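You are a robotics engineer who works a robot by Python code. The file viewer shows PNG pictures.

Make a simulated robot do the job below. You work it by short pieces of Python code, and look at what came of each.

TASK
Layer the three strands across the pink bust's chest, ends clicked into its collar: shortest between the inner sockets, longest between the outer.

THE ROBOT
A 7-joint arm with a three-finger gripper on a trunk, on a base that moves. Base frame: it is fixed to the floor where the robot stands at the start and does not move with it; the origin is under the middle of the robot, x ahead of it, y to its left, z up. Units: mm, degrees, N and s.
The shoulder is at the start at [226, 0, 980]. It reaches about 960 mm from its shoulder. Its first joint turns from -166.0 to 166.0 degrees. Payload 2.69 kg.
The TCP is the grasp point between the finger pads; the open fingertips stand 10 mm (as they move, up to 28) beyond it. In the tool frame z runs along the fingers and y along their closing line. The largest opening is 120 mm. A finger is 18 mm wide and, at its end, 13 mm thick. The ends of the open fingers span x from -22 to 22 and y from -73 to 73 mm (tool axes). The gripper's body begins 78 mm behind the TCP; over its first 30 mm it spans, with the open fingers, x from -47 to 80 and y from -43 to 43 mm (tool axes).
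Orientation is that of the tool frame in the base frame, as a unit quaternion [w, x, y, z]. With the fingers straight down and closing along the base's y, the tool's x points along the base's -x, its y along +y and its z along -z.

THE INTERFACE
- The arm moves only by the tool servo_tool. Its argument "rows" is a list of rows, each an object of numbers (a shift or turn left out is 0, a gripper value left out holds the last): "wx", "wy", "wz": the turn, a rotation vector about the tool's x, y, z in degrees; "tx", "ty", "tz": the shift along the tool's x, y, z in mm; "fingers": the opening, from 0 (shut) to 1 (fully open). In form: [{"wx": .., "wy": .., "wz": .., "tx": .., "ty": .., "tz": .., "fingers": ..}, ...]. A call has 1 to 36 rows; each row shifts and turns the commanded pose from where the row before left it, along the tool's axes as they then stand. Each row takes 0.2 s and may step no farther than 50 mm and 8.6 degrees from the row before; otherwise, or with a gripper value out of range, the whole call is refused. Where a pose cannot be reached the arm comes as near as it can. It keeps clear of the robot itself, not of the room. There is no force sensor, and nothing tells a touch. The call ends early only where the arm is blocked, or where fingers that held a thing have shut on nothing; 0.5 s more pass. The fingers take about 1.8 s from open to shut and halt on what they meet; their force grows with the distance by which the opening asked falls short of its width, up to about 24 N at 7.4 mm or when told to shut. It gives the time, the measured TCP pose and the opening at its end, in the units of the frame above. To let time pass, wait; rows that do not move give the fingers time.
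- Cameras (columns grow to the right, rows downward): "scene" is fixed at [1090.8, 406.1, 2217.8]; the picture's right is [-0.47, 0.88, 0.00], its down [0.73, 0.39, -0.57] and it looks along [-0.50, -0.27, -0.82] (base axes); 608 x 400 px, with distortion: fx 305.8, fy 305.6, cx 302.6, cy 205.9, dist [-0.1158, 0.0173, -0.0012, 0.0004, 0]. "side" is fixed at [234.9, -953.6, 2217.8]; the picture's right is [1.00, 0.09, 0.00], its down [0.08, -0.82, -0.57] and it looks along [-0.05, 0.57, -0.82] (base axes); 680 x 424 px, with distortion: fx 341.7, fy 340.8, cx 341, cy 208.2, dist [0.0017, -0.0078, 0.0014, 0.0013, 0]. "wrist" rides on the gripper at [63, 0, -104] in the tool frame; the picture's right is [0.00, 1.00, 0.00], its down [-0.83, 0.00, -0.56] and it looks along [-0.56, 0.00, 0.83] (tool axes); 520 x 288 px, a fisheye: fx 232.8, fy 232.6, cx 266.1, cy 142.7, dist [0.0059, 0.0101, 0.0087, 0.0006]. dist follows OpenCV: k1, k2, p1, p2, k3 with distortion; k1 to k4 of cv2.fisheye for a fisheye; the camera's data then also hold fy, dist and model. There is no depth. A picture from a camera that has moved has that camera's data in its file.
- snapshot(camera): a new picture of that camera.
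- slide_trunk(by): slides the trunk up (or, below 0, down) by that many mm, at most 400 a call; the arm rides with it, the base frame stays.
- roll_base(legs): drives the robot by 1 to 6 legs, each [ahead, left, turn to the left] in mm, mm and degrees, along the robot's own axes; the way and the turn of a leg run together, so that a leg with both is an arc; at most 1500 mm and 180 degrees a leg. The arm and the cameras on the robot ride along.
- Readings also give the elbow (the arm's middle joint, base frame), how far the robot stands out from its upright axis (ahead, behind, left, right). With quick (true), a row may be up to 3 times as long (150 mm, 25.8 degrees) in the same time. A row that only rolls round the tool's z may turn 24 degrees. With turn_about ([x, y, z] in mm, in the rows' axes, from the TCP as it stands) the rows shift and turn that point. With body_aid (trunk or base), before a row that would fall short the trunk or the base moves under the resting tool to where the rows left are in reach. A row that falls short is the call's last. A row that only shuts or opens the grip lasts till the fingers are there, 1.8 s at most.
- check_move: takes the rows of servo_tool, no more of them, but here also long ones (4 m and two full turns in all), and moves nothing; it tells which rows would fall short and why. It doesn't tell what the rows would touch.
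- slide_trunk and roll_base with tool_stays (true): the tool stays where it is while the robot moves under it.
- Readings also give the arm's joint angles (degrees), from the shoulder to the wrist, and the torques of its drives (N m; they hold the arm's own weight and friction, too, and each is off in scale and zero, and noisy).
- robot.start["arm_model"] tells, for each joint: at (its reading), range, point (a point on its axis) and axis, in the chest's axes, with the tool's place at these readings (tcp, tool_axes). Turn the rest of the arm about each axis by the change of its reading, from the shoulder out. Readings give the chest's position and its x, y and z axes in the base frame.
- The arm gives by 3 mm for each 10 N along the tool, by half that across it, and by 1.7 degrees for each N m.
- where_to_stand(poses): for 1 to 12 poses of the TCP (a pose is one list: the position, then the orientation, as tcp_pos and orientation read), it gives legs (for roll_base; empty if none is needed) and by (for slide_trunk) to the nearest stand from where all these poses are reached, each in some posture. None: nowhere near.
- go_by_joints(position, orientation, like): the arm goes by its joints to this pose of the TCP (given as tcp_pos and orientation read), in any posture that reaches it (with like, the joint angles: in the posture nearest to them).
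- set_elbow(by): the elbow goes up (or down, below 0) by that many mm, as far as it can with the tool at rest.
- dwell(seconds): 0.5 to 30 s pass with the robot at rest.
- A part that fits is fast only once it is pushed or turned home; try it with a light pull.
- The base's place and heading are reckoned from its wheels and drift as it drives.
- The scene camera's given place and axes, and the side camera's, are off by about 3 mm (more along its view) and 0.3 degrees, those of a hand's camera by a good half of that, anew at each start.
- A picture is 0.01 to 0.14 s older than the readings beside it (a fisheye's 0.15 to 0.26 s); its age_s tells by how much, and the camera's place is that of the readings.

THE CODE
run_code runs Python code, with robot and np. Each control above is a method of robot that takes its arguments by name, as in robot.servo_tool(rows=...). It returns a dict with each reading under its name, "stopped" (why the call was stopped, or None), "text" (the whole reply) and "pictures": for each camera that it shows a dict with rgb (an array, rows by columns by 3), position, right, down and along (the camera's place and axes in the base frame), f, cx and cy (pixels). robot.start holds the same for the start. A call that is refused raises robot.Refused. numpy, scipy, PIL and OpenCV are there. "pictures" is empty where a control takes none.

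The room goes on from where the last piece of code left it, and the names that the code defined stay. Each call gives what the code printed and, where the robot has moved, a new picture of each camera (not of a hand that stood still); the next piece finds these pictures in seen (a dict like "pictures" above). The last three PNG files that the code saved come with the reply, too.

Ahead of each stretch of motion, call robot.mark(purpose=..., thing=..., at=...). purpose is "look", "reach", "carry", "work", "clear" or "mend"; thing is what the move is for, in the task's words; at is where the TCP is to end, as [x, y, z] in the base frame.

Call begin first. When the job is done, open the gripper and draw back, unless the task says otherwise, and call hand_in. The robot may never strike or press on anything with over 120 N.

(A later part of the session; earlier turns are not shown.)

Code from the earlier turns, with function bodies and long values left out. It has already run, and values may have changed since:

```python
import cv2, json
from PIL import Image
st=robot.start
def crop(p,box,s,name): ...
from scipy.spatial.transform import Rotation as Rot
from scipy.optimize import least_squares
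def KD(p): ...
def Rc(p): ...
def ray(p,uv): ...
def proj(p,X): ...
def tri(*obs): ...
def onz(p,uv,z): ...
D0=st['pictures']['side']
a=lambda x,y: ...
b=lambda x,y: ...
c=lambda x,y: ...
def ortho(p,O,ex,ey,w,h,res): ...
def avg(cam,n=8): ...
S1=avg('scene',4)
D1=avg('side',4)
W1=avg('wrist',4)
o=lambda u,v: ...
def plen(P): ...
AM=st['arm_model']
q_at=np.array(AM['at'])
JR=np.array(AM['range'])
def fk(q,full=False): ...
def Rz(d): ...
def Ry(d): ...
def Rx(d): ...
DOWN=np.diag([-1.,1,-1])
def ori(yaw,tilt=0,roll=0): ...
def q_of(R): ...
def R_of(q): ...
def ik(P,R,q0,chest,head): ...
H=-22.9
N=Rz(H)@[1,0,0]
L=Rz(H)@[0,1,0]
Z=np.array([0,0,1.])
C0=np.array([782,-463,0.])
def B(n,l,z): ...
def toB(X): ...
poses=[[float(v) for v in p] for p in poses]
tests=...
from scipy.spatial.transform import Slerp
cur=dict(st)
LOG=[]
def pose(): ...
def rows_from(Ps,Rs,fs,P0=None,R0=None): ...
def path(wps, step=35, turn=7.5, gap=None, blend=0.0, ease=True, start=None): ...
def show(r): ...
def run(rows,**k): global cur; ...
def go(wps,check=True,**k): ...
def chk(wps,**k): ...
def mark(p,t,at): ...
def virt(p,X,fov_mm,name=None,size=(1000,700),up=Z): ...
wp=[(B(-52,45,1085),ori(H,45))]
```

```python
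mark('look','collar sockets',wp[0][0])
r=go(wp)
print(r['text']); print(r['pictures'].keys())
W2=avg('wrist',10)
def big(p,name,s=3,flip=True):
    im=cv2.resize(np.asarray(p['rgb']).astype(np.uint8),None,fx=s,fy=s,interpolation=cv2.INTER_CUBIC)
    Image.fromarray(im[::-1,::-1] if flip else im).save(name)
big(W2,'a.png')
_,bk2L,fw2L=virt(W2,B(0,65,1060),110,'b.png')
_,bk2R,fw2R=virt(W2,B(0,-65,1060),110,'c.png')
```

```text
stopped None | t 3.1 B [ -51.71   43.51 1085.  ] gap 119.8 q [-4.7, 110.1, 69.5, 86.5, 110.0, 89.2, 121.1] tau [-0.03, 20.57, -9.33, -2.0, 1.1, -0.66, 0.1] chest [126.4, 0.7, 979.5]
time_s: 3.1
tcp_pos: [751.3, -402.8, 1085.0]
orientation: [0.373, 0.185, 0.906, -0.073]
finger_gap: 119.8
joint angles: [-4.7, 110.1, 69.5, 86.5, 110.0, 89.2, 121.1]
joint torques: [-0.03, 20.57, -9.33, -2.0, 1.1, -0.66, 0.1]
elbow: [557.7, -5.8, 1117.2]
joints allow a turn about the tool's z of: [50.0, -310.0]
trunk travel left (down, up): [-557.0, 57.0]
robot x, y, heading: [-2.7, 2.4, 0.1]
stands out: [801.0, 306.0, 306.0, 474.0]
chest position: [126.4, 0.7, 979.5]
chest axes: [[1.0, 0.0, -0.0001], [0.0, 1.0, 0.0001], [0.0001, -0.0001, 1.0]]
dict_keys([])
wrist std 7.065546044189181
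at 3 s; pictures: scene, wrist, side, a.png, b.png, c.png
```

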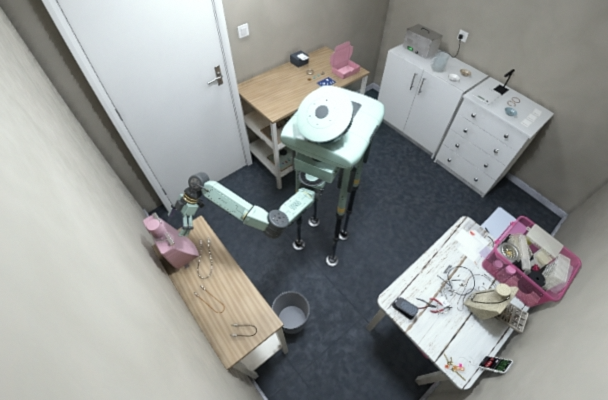

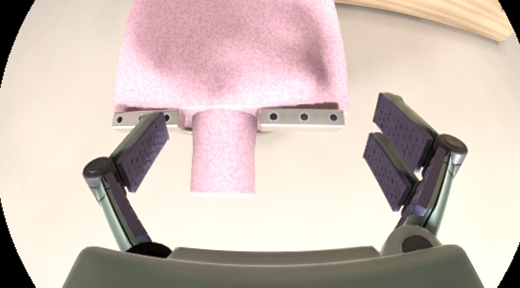

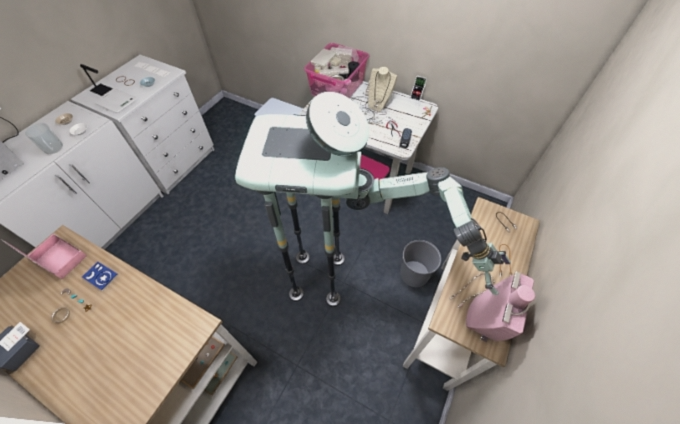

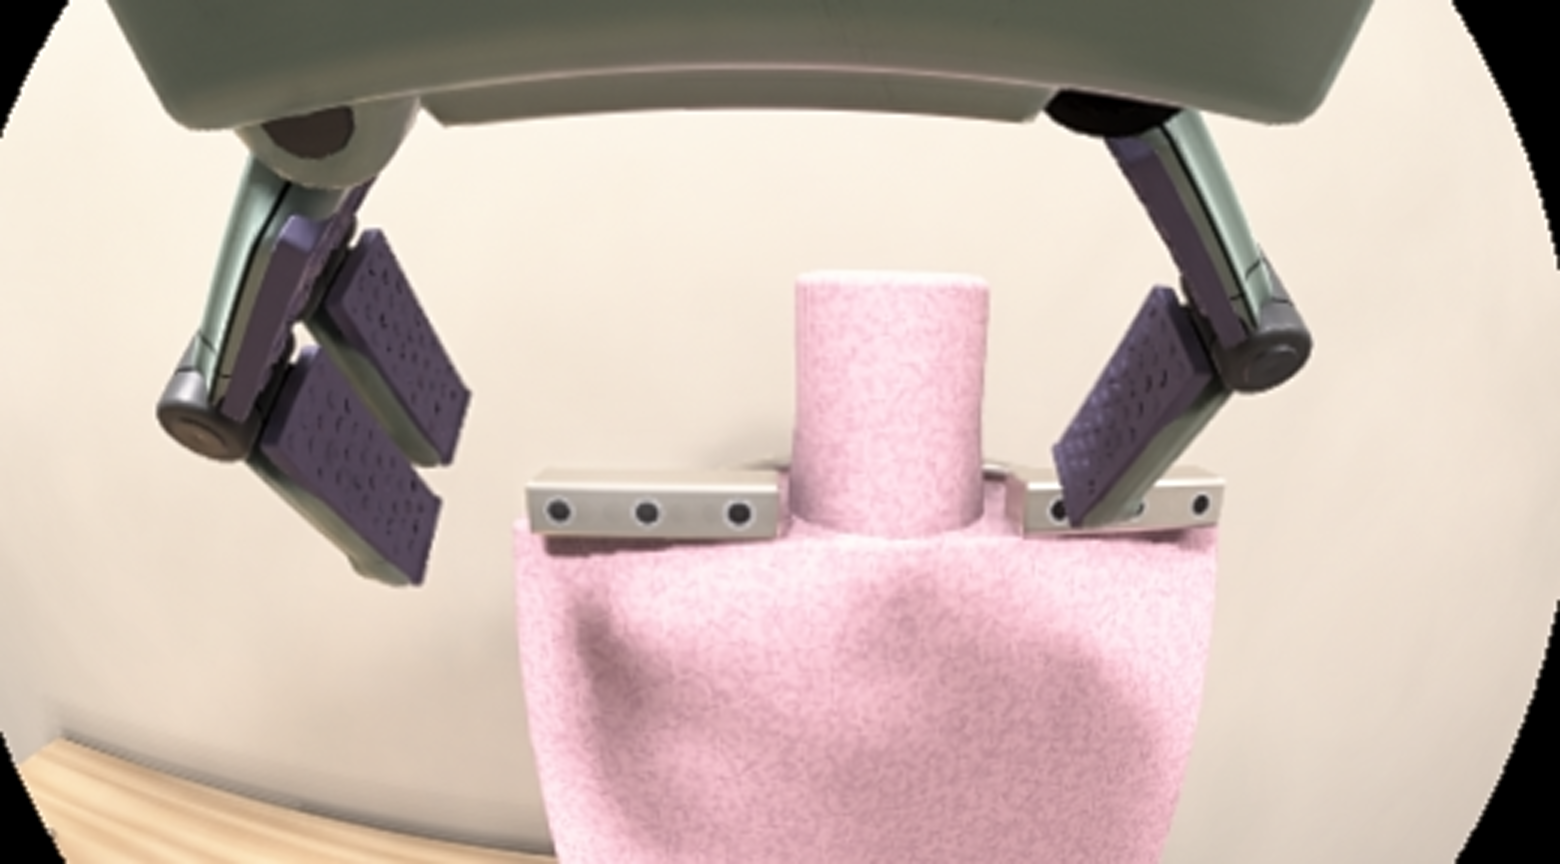

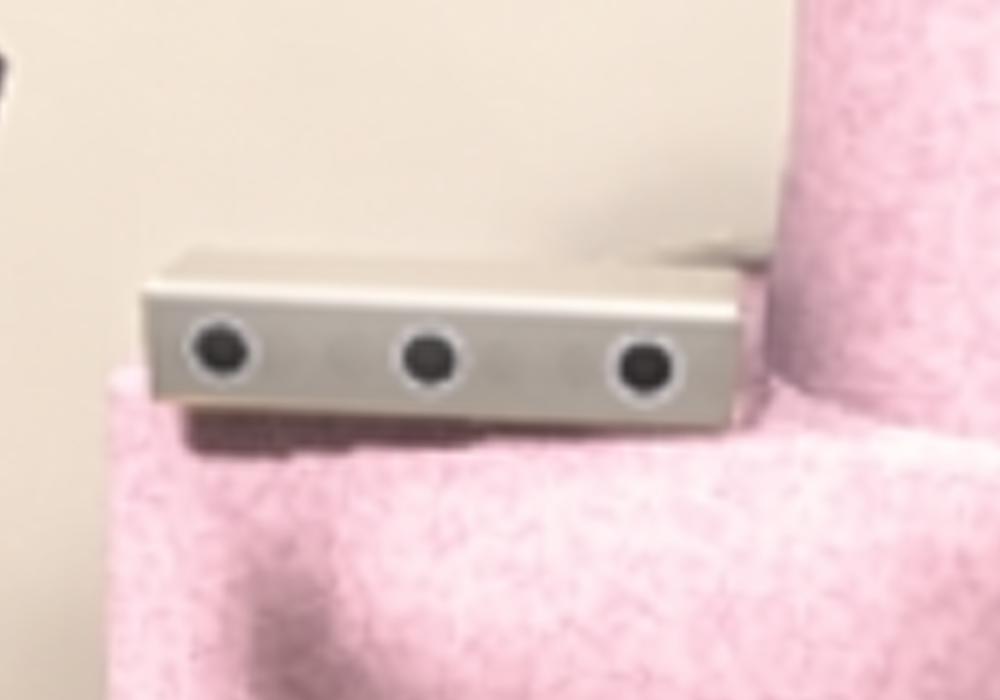

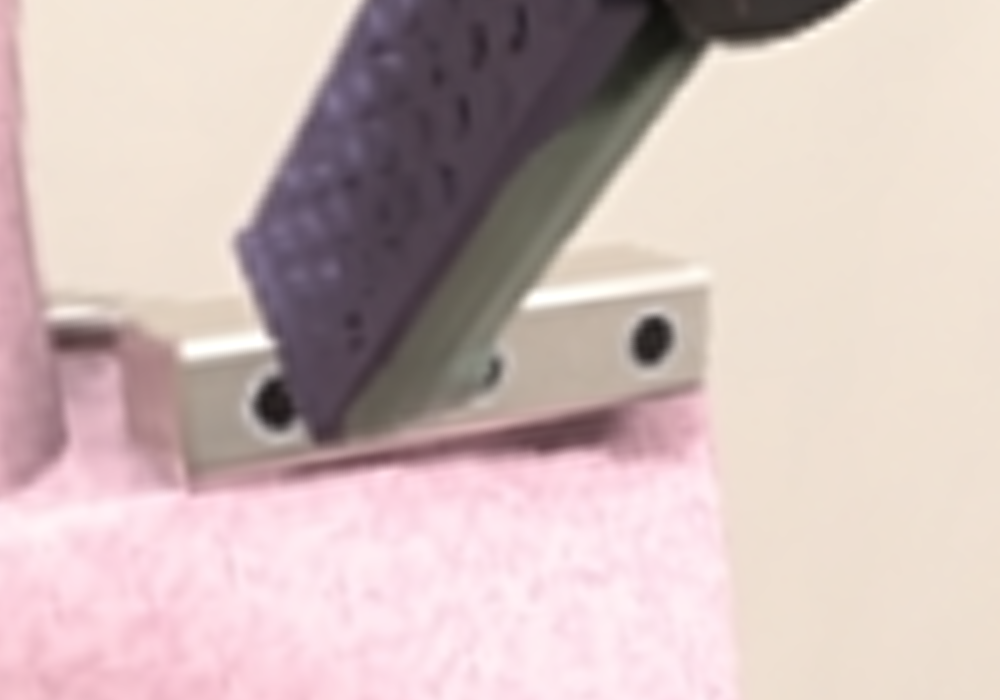

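```python
def blob(p,uv,rad=5.5,thr=None):
    g=np.asarray(p['rgb'],float).mean(2); uv=np.array(uv,float)
    for it in range(5):
        yy,xx=np.mgrid[:g.shape[0],:g.shape[1]]; m=np.hypot(xx-uv[0],yy-uv[1])<rad
        lo=np.percentile(g[m],5);hi=np.percentile(g[m],85); w=np.clip((hi-g-0.15*(hi-lo))/(0.7*(hi-lo)),0,1)*m
        uv=np.array([(w*xx).sum(),(w*yy).sum()])/w.sum()
    cov=np.cov(np.c_[xx[m],yy[m]].T,aweights=w[m]+1e-9,ddof=0)
    return uv,4*np.sqrt(np.diag(cov))
def onplane(p,uv,X,nrm):
    d=ray(p,uv); return p['position']+d*((np.array(X)-p['position'])@nrm/(d@nrm))[...,None]
hs=[]
for uv in [bk2L(222,348),bk2L(430,358),bk2L(646,368),bk2R(652,340)]:
    u,s=blob(W2,uv); hs.append(u); print(u,s,toB(onplane(W2,u,B(0,0,0),N)))
for nm,uv in dict(R1=bk2R(277,402),LT=bk2L(142,287),LB=bk2L(156,400),RT=bk2L(740,313),RB=bk2L(733,427),r_LT=bk2R(183,352),r_LB=bk2R(190,487),r_RT=bk2R(711,272),r_RB=bk2R(704,388)).items(): print(nm,toB(onplane(W2,uv,B(0,0,0),N)))
for uv in [bk2R(183,350),bk2R(122,308),bk2R(190,487),bk2R(131,432)]: print(toB(onplane(W2,uv,B(0,-33,0),L)))
_,bkx,fwx=virt(W2,B(5,-33,1056),50,'a.png')
im=np.array(Image.open('a.png')).astype(float); Image.fromarray(np.clip((im-130)*2.1,0,255).astype(np.uint8)).save('a.png')
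_,bkd,fwd_=virt(D1,B(5,0,1056),260,'b.png')
_,bks,fws=virt(S1,B(5,0,1056),260,'c.png')
```

```text
[333.15 117.01] [7.27 6.72] [   0.     96.7  1058.68]
[303.76 116.39] [7.47 6.81] [   0.     72.92 1058.57]
[273.06 116.19] [7.49 6.87] [   0.     49.07 1058.58]
[119.26 119.25] [5.23 6.4 ] [   0.    -85.77 1058.18]
R1 [   0.    -37.85 1058.36]
LT [   0.    105.41 1065.77]
LB [  -0.    104.66 1052.41]
RT [  -0.     39.08 1065.2 ]
RB [   0.     39.27 1052.19]
r_LT [  -0.    -27.78 1065.14]
r_LB [   0.    -27.88 1050.99]
r_RT [  -0.    -94.3  1065.26]
r_RB [  -0.    -93.76 1051.19]
[  12.54  -33.   1061.76]
[  29.78  -33.   1062.8 ]
[  12.29  -33.   1046.44]
[  29.01  -33.   1048.23]
at 3 s; pictures: a.png, b.png, c.png
```

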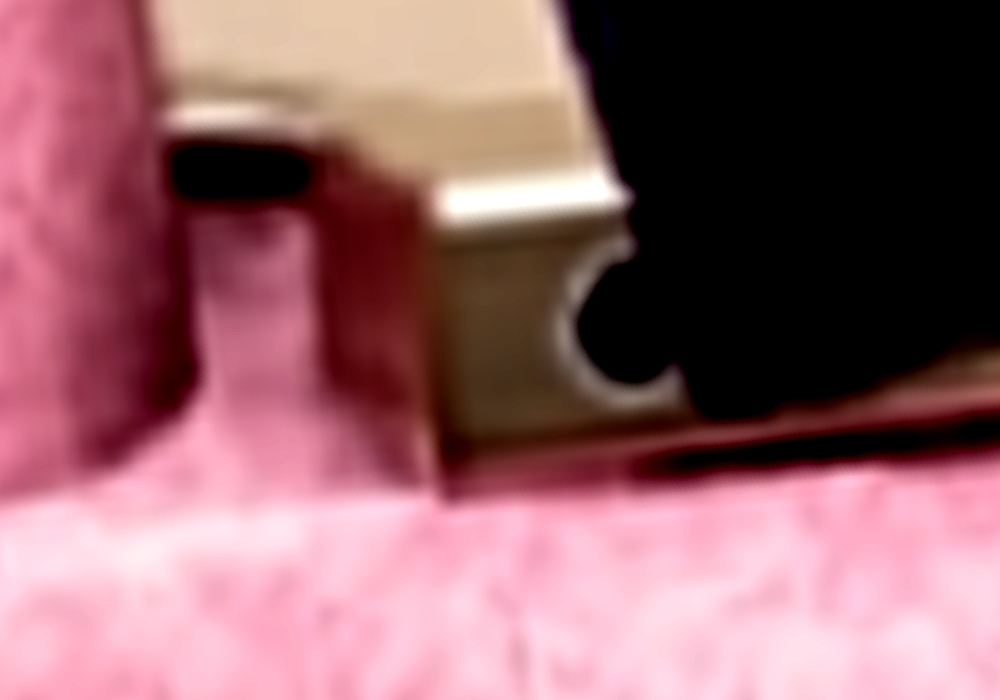

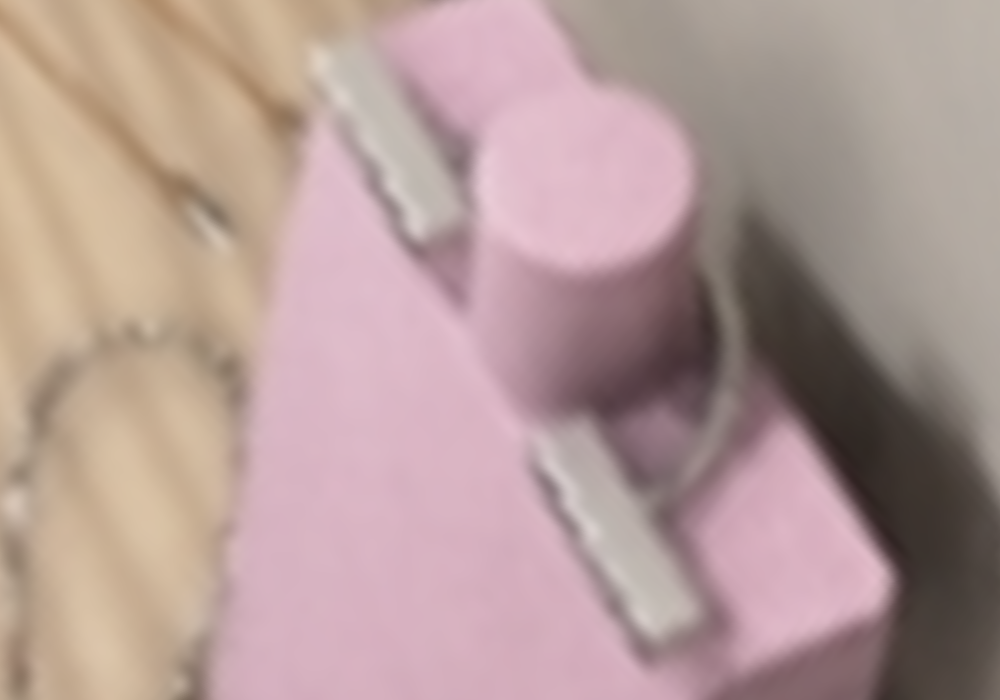

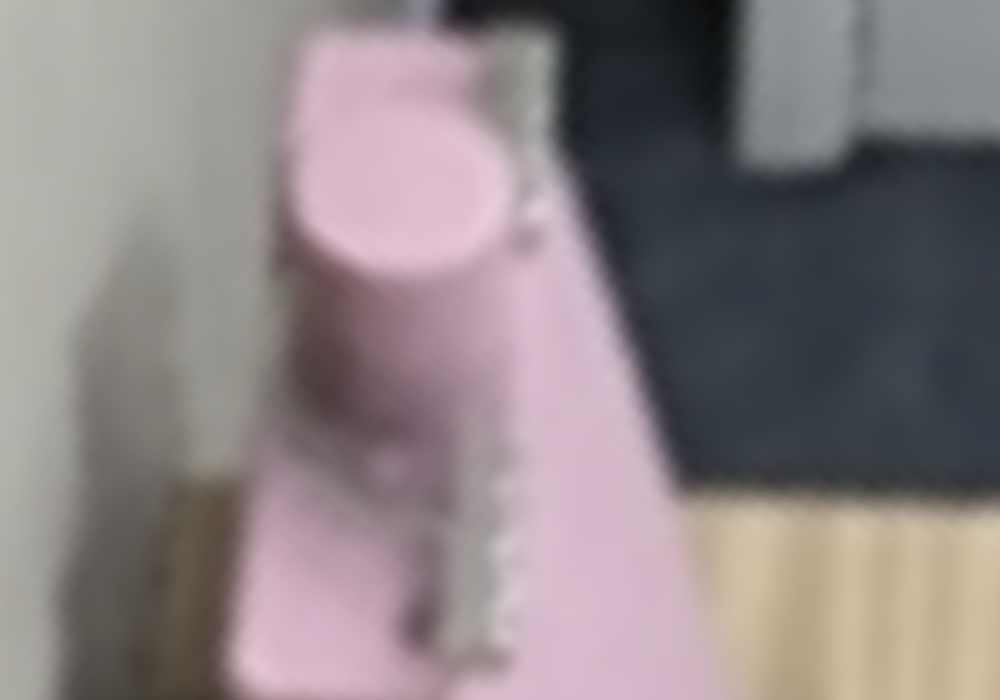

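```python
def toolcam(p,P=None,R=None):
    if P is None: P,R=pose()
    q=dict(p); q['position']=R.T@(p['position']-P)
    for k in('right','down','along'): q[k]=R.T@p[k]
    return q
T2=toolcam(W2); print({k:np.round(T2[k],4).tolist() for k in('position','right','down','along')})
T0=toolcam(W1,np.array(st['tcp_pos']),R_of(st['orientation'])); print({k:np.round(T0[k],4).tolist() for k in('position','right','down','along')})
def grid(im,O2,res,stepmm=10):
    im=im.copy();h,w=im.shape[:2]
    for v in range(-200,200,stepmm):
        x=int(round(w/2+(v-O2[0])/res));y=int(round(h/2+(v-O2[1])/res))
        if 0<=x<w: cv2.line(im,(x,0),(x,h),(0,160,0),1);cv2.putText(im,str(v),(x+2,12),0,.4,(255,0,0))
        if 0<=y<h: cv2.line(im,(0,y),(w,y),(0,160,0),1);cv2.putText(im,str(v),(2,y-2),0,.4,(255,0,0))
    return im
A=grid(ortho(T2,(0,60,-10),(1,0,0),(0,0,1),700,700,.12),(0,-10),.12)
Bm=grid(ortho(T2,(0,-60,-10),(1,0,0),(0,0,1),700,700,.12),(0,-10),.12)
Image.fromarray(np.hstack([A,Bm])).save('a.png')
crop(W2,(350,80,480,250),7,'b.png');crop(W1,(70,100,190,260),7,'c.png')
```

```text
{'position': [63.9185, -0.3482, -104.1586], 'right': [0.0061, 1.0, 0.0003], 'down': [-0.8311, 0.0051, -0.5562], 'along': [-0.5563, 0.0031, 0.831]}
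{'position': [63.6981, 1.137, -104.7981], 'right': [0.0022, 1.0, 0.0012], 'down': [-0.8306, 0.0025, -0.5569], 'along': [-0.5569, 0.0001, 0.8306]}
at 3 s; pictures: a.png, b.png, c.png
```

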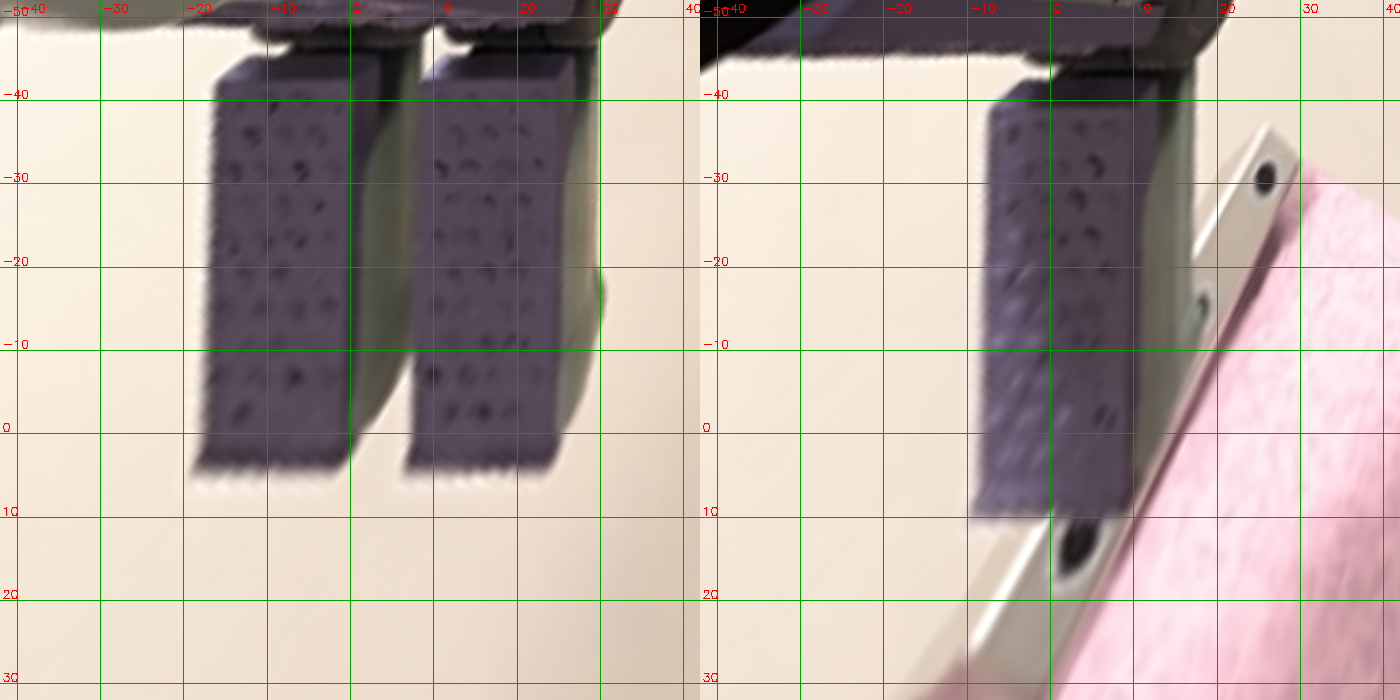

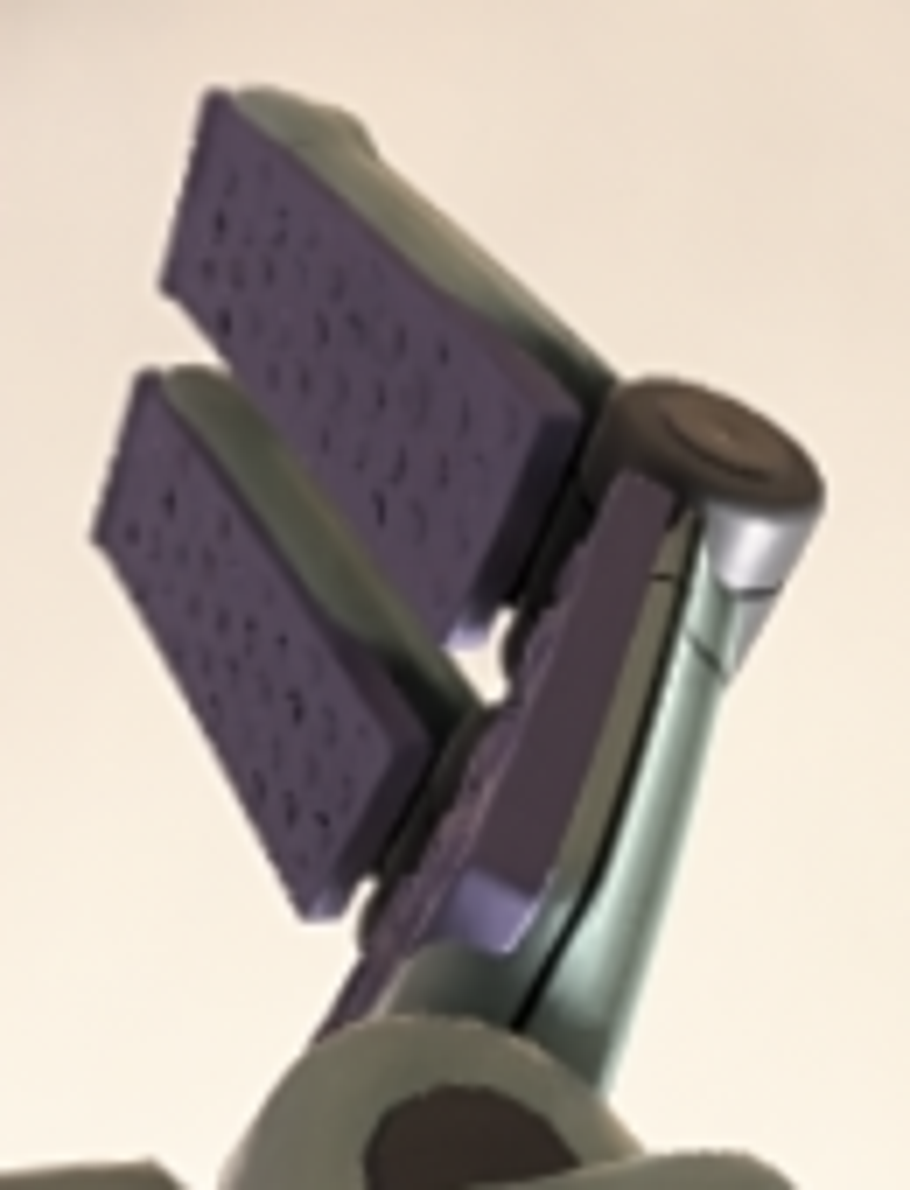

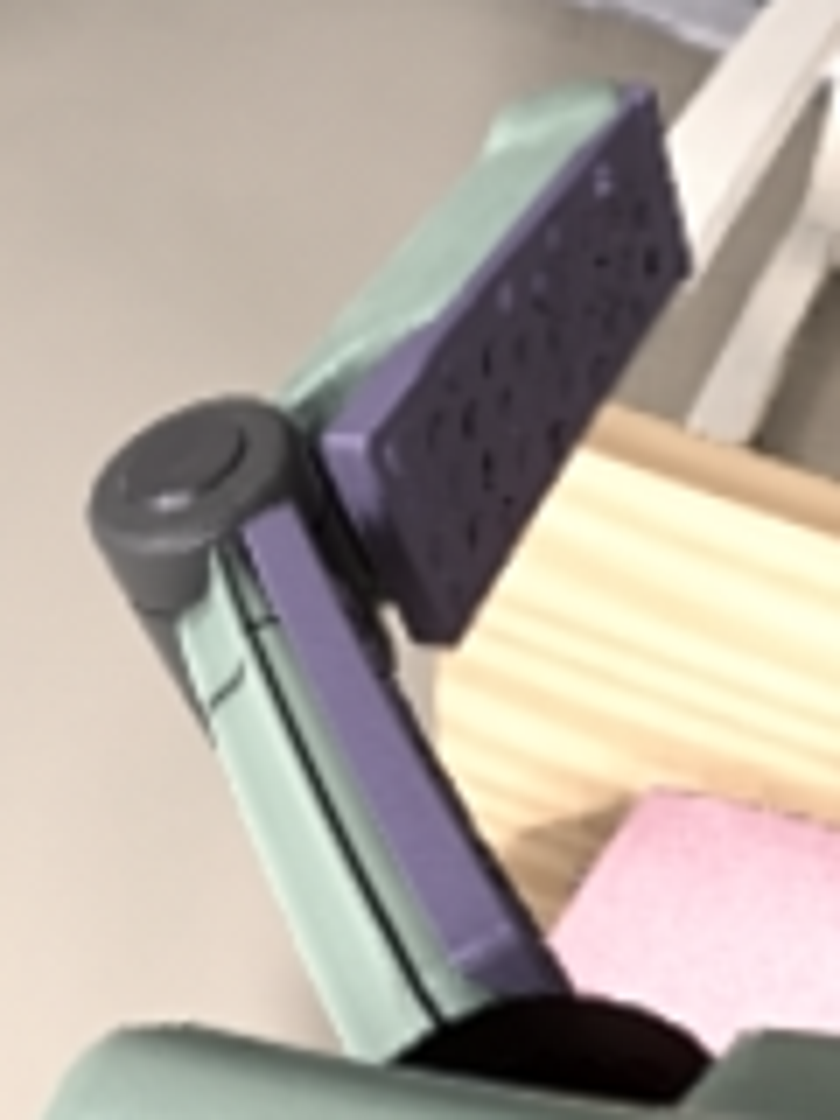

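```python
def axrot(ax,d): return Rot.from_rotvec(np.array(ax)*np.radians(d)).as_matrix()
GP=np.array([-12,0,23.])
def tp(X,R,g=GP): return (np.array(X)-R@g,R)
tests=dict(s1=tp(B(-18,478,810),ori(-60)),s2=tp(B(10,513,810),ori(-60)),s1up=tp(B(-80,400,1080),ori(-45)),
 insR=tp(B(-10,-86,1058),ori(H)),insL=tp(B(-10,97,1058),ori(H)),
 insRl=tp(B(-10,-86,1058),axrot(N,30)@ori(H)),insLl=tp(B(-10,97,1058),axrot(N,-30)@ori(H)),
 m1=tp(B(8,230,810),ori(-100)),l1=tp(B(-146,23,810),ori(-145)),chestR=tp(B(-70,-38,850),ori(H,73,180)),chestR2=tp(B(-120,-38,865),ori(H,73,180)),chestL2=tp(B(-120,49,865),ori(H,73,180)),
 high=tp(B(-120,-60,1170),ori(H,30)))
qf=np.array([-25,110,80,95,-95,-90,-20.])
for sh,dz in [((-500,150),0),((-500,150),45),((-530,170),45),((-480,180),45)]:
    print(sh,dz)
    ch=B(sh[0]-100,sh[1],979+dz)
    for k,(P,R) in tests.items():
        q,e=ik(P,R,qf,ch,H); print('  ',k,np.round(q),round(e,1),np.round(toB(ch+Rz(H)@fk(q,True)[2][3])))
print('wall',toB(onz(D0,b(400,25),60)),toB(onz(D0,b(600,75),60)))
```

```text
(-500, 150) 0
   s1 [-77.  97.  85.  83. -97. -96.  31.] 0.0 [-387.  490. 1028.]
   s2 [-72.  97.  86.  70. -96. -96.  38.] 0.0 [-357.  479. 1027.]
   s1up [ -79.  120.   67.   79. -118. -115.   10.] 0.0 [-410.  443. 1171.]
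   insR [ -15.  123.   79.   70. -119. -110.  -63.] 0.0 [-202.  196. 1179.]
   insL [ -43.  121.   71.   83. -121. -110.  -50.] 0.0 [-258.  333. 1176.]
   insRl [  -6.  124.   89.   71. -108. -115.  -62.] 57.1 [-200.  146. 1181.]
   insLl [ -54.  106.   60.   87. -128.  -98.  -50.] 0.0 [-272.  407. 1093.]
   m1 [-60.  97.  83.  99. -98. -95.  38.] 0.0 [-293.  442. 1029.]
   l1 [ -46.   96.   78.  126. -102.  -96.   40.] 0.0 [-226.  382. 1024.]
   chestR [ -18.  124.  113.  147.  -37. -101.   41.] 3.2 [-198.  211. 1169.]
   chestR2 [  -9.  124.  109.  147.  -51. -111.   37.] 27.2 [-194.  164. 1171.]
   chestL2 [ -18.  124.  109.  147.  -53. -111.   40.] 74.6 [-200.  212. 1171.]
   high [ -28.  124.   47.  101. -103. -115.  -83.] 7.8 [-236.  260. 1200.]
(-500, 150) 45
   s1 [-78.  95.  89.  84. -95. -91.  30.] 0.0 [-389.  493. 1058.]
   s2 [-73.  95.  90.  72. -94. -92.  38.] 0.0 [-359.  482. 1054.]
   s1up [ -79.  112.   65.   86. -113. -115.    5.] 0.0 [-407.  466. 1174.]
   insR [ -18.  120.   80.   77. -118. -105.  -65.] 0.0 [-195.  213. 1209.]
   insL [ -45.  118.   73.   89. -119. -106.  -52.] 0.0 [-256.  348. 1203.]
   insRl [  -3.  124.   97.   70. -111. -115.  -63.] 32.9 [-198.  128. 1222.]
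   insLl [ -56.  102.   62.   93. -126.  -94.  -49.] 0.0 [-277.  420. 1115.]
   m1 [-61.  96.  88. 100. -96. -91.  37.] 0.0 [-294.  445. 1061.]
   l1 [-46.  96.  86. 128. -98. -90.  41.] 0.0 [-227.  384. 1065.]
   chestR [  -8.  124.  127.  146.  -33. -101.   32.] 0.0 [-189.  167. 1208.]
   chestR2 [   1.  124.  124.  147.  -46. -110.   27.] 21.0 [-191.  117. 1209.]
   chestL2 [  -2.  123.  133.  147.  -45. -113.   22.] 66.8 [-184.  134. 1200.]
   high [ -30.  124.   51.  107. -105. -111.  -86.] 0.0 [-239.  271. 1244.]
(-530, 170) 45
   s1 [-73.  95.  90.  81. -95. -91.  29.] 0.0 [-389.  501. 1057.]
   s2 [-67.  95.  90.  68. -94. -92.  37.] 0.0 [-360.  488. 1053.]
   s1up [ -73.  112.   66.   82. -111. -115.    4.] 0.0 [-406.  475. 1175.]
   insR [ -11.  118.   82.   67. -113. -107.  -61.] 0.0 [-213.  197. 1195.]
   insL [ -39.  118.   76.   82. -117. -106.  -51.] 0.0 [-263.  340. 1199.]
   insRl [   7.  124.  107.   56. -110. -115.  -55.] 28.2 [-232.   98. 1217.]
   insLl [ -50.  103.   64.   87. -124.  -94.  -48.] 0.0 [-283.  417. 1118.]
   m1 [-55.  96.  89.  94. -96. -91.  38.] 0.0 [-295.  443. 1060.]
   l1 [-42.  96.  86. 121. -97. -90.  42.] 0.0 [-239.  381. 1065.]
   chestR [ -7. 124. 127. 140. -33. -97.  35.] 0.0 [-219.  183. 1208.]
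   chestR2 [  -6.  124.  122.  146.  -39. -104.   32.] 0.0 [-220.  171. 1210.]
   chestL2 [ -11.  124.  127.  147.  -37. -106.   31.] 42.9 [-220.  202. 1208.]
   high [ -26.  124.   56.  102. -101. -109.  -83.] 0.0 [-259.  271. 1242.]
(-480, 180) 45
   s1 [-81.  96.  89.  93. -96. -91.  25.] 0.0 [-387.  528. 1061.]
   s2 [-76.  95.  89.  82. -95. -91.  32.] 0.0 [-361.  520. 1057.]
   s1up [ -81.  112.   62.   93. -115. -115.   -1.] 0.0 [-398.  500. 1172.]
   insR [ -15.  121.   81.   78. -119. -104.  -69.] 0.0 [-175.  225. 1213.]
   insL [ -44.  120.   72.   92. -121. -104.  -57.] 0.0 [-235.  370. 1211.]
   insRl [   1.  124.   97.   70. -112. -115.  -66.] 35.6 [-180.  140. 1222.]
   insLl [ -55.  103.   62.   98. -127.  -91.  -54.] 0.0 [-256.  448. 1119.]
   m1 [-60.  96.  88. 106. -96. -90.  32.] 0.0 [-272.  474. 1063.]
   l1 [-42.  97.  86. 129. -98. -89.  35.] 0.0 [-190.  391. 1068.]
   chestR [  -0.  124.  127.  144.  -39. -104.   29.] 0.0 [-169.  154. 1208.]
   chestR2 [   6.  124.  123.  147.  -50. -111.   24.] 10.3 [-176.  117. 1209.]
   chestL2 [   5.  123.  131.  147.  -53. -115.   19.] 59.4 [-168.  125. 1199.]
   high [ -23.  124.   52.  106. -104. -114.  -91.] 0.0 [-206.  267. 1243.]
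wall [-162.67 1350.66   60.  ] [  91.3  1392.15   60.  ]
at 3 s; pictures: none, as the robot has not moved
```

```python
def call(name,**k):
    global cur
    r=getattr(robot,name)(**k); cur=r; LOG.append(r); show(r); return r
mark('reach','shortest strand',B(-38,513,950))
call('slide_trunk',by=45)
r=go([(B(-230,220,1110),ori(H,45))],gap=36,step=40)
P=B(-190,553,950);R=ori(-60)
q,e=ik(P,R,qf,np.array(cur['chest position']),0); print(q,e)
W3=avg('wrist',6); T3=toolcam(W3)
try:
    call('go_by_joints',position=[float(v) for v in P],orientation=q_of(R),like=[float(v) for v in q])
except robot.Refused as ex: print('refused',ex)
print(cur['text'])
```

```text
stopped None | t 4.3 B [ -50.77   44.12 1129.2 ] gap 119.8 q [-4.8, 110.1, 69.4, 86.9, 110.1, 89.0, 120.7] tau [0.66, 20.69, -9.41, -2.54, 0.93, -0.53, 0.18] chest [126.8, 0.0, 1023.6]
stopped None | t 6.4 B [-230.99  219.95 1112.2 ] gap 36.2 q [-41.6, 99.6, 48.9, 125.9, 98.1, 96.5, 119.5] tau [0.55, 15.5, -7.4, -3.97, 0.96, -0.49, 0.14] chest [125.2, -0.6, 1023.7]
[ -47.43  102.25   81.5    70.06  -98.84 -102.01   35.52] 0.011248940821015034
wrist std 5.556533121175461
stopped None | t 11.9 B [-190.61  553.77  950.2 ] gap 36.2 q [-47.7, 103.0, 82.6, 70.1, -100.3, -101.1, 35.9] tau [1.09, 22.76, -8.68, -1.37, -0.18, -0.02, 0.13] chest [125.2, -0.4, 1023.5]
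time_s: 11.9
tcp_pos: [821.9, 121.3, 950.2]
orientation: [0.0, 0.5, 0.866, -0.004]
finger_gap: 36.2
joint angles: [-47.7, 103.0, 82.6, 70.1, -100.3, -101.1, 35.9]
joint torques: [1.09, 22.76, -8.68, -1.37, -0.18, -0.02, 0.13]
elbow: [487.5, 232.8, 1111.0]
trunk travel left (down, up): [-602.0, 12.0]
robot x, y, heading: [-2.7, 2.4, 0.1]
stands out: [872.0, 306.0, 306.0, 306.0]
chest position: [125.2, -0.4, 1023.5]
chest axes: [[1.0, 0.0, -0.0001], [0.0, 1.0, -0.0001], [0.0001, 0.0001, 1.0]]
at 12 s; pictures: scene, wrist, side
```

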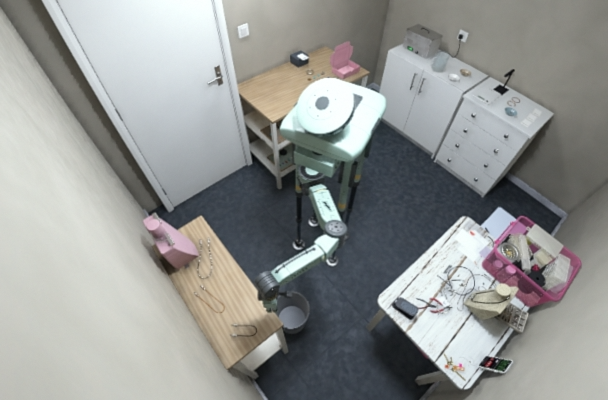

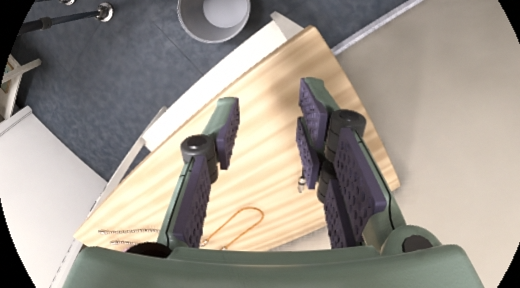

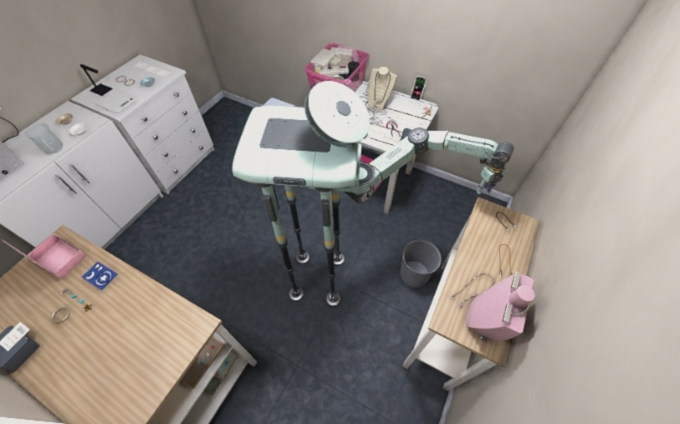

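```python
W4=avg('wrist',6); S4=avg('scene',2); D4=avg('side',2)
mark('reach','shortest strand',[952,29,950])
call('roll_base',legs=[[130,-92,0]])
print(cur['text'])
W5=avg('wrist',12); S5=avg('scene',2); D5=avg('side',2)
big(W5,'a.png')
d60=Rz(-60)@[1,0,0]; y60=Rz(-60)@[0,1,0]
Image.fromarray(grid(ortho(W5,(971,-5,809),-y60,-d60,1000,800,.1),(0,0),.1)).save('b.png')
```

```text
wrist std 7.100901307954458
scene std 0.39666598135964914
side std 0.4000375739918609
stopped None | t 13.6 B [-35.9  516.98 949.1 ] gap 36.2 q [-47.6, 103.1, 82.8, 70.3, -100.0, -101.2, 35.7] tau [0.4, 22.95, -8.83, -1.5, -0.04, -0.03, 0.09] chest [253.7, -91.5, 1024.0]
time_s: 13.6
tcp_pos: [950.1, 27.2, 949.1]
orientation: [-0.001, 0.502, 0.865, 0.0]
finger_gap: 36.2
joint angles: [-47.6, 103.1, 82.8, 70.3, -100.0, -101.2, 35.7]
joint torques: [0.4, 22.95, -8.83, -1.5, -0.04, -0.03, 0.09]
elbow: [617.0, 143.7, 1108.9]
trunk travel left (down, up): [-601.0, 12.0]
robot x, y, heading: [124.9, -93.3, -0.3]
stands out: [872.0, 306.0, 306.0, 306.0]
chest position: [253.7, -91.5, 1024.0]
chest axes: [[1.0, -0.0027, -0.0003], [0.0027, 1.0, 0.0002], [0.0003, -0.0002, 1.0]]
wrist std 7.875037335392513
scene std 0.39639871162280704
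side std 0.39977975860155385
at 14 s; pictures: scene, wrist, side, a.png, b.png
```

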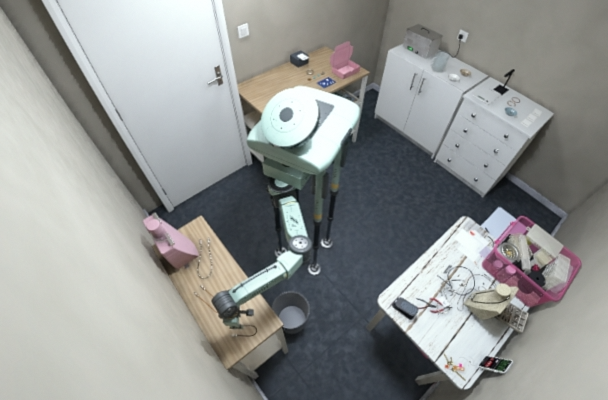

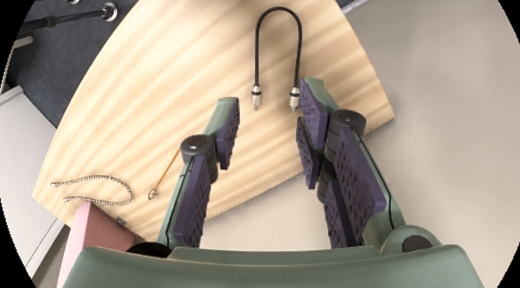

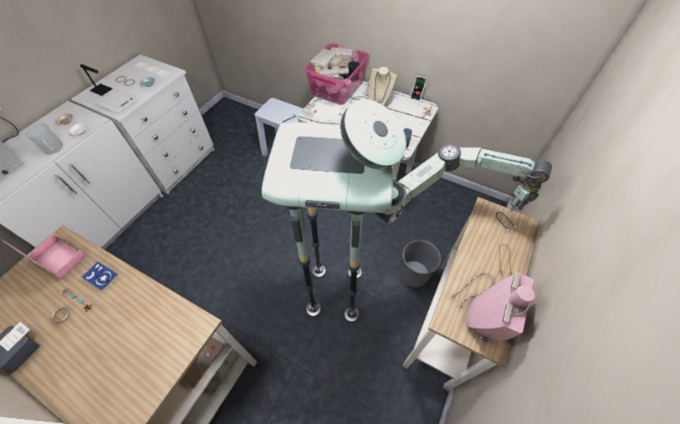

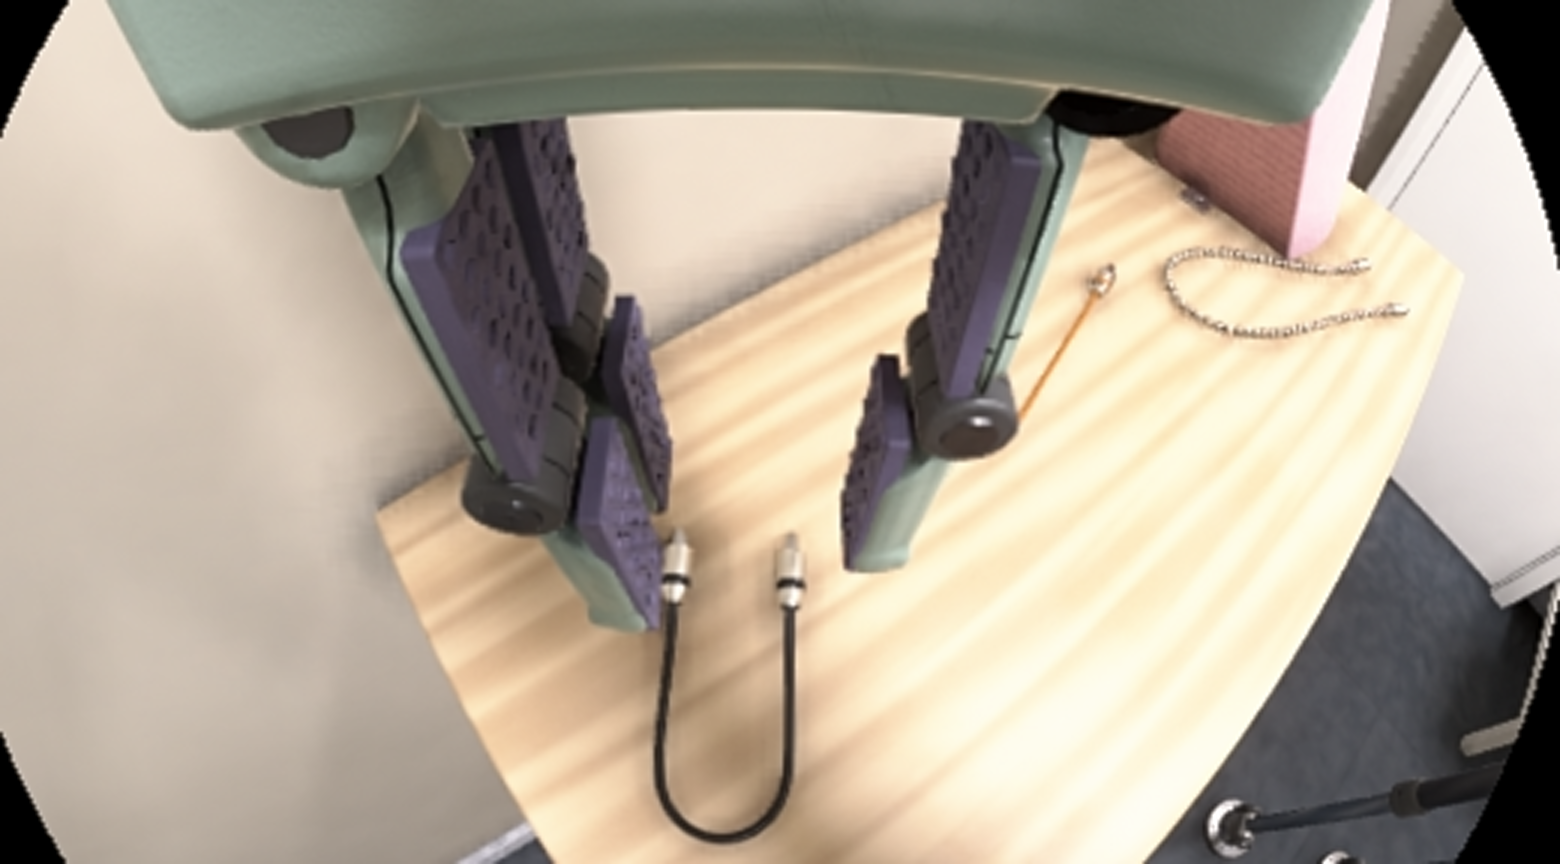

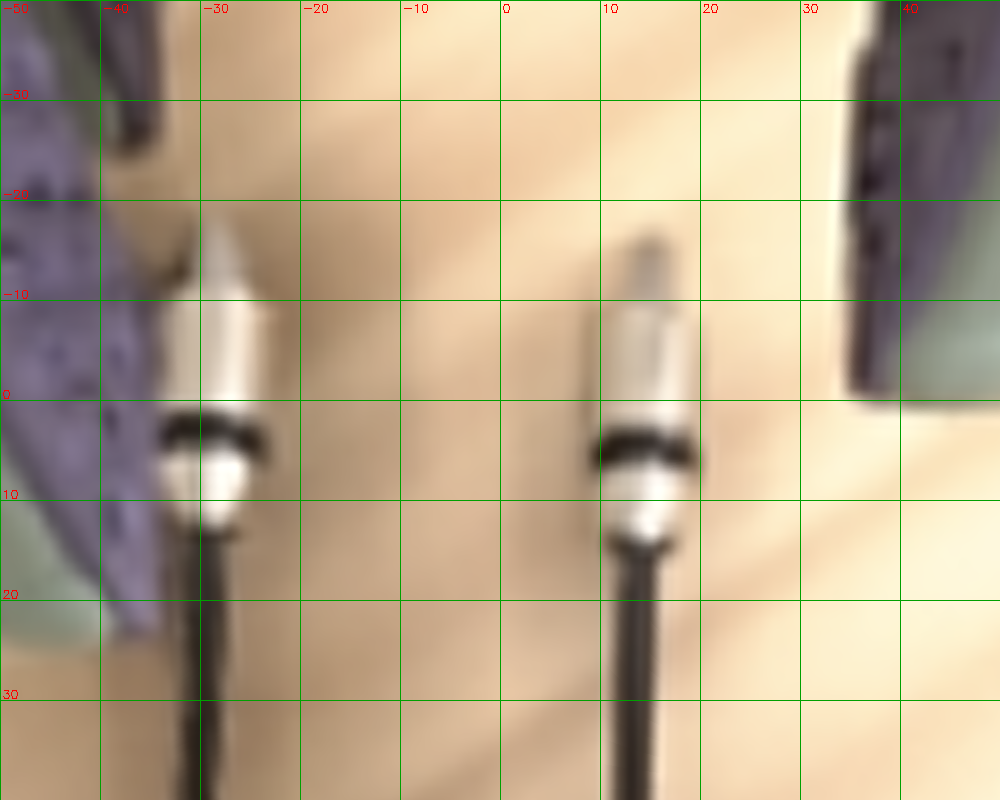

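```python
T5=toolcam(W5); print({k:np.round(T5[k],4).tolist() for k in('position','right','down','along')})
print({k:np.round(T3[k],4).tolist() for k in('position','right','down','along')})
crop(W5,(170,60,380,200),7,'a.png')
big(W3,'b.png',flip=False);big(W4,'c.png',flip=False)
```

```text
{'position': [63.2034, -0.951, -104.7899], 'right': [0.0025, 1.0001, -0.0003], 'down': [-0.8306, 0.0019, -0.5569], 'along': [-0.5569, 0.0017, 0.8305]}
{'position': [64.0828, -0.644, -105.4425], 'right': [0.0042, 0.9999, 0.001], 'down': [-0.8314, 0.004, -0.5556], 'along': [-0.5556, 0.0015, 0.8315]}
at 14 s; pictures: a.png, b.png, c.png
```

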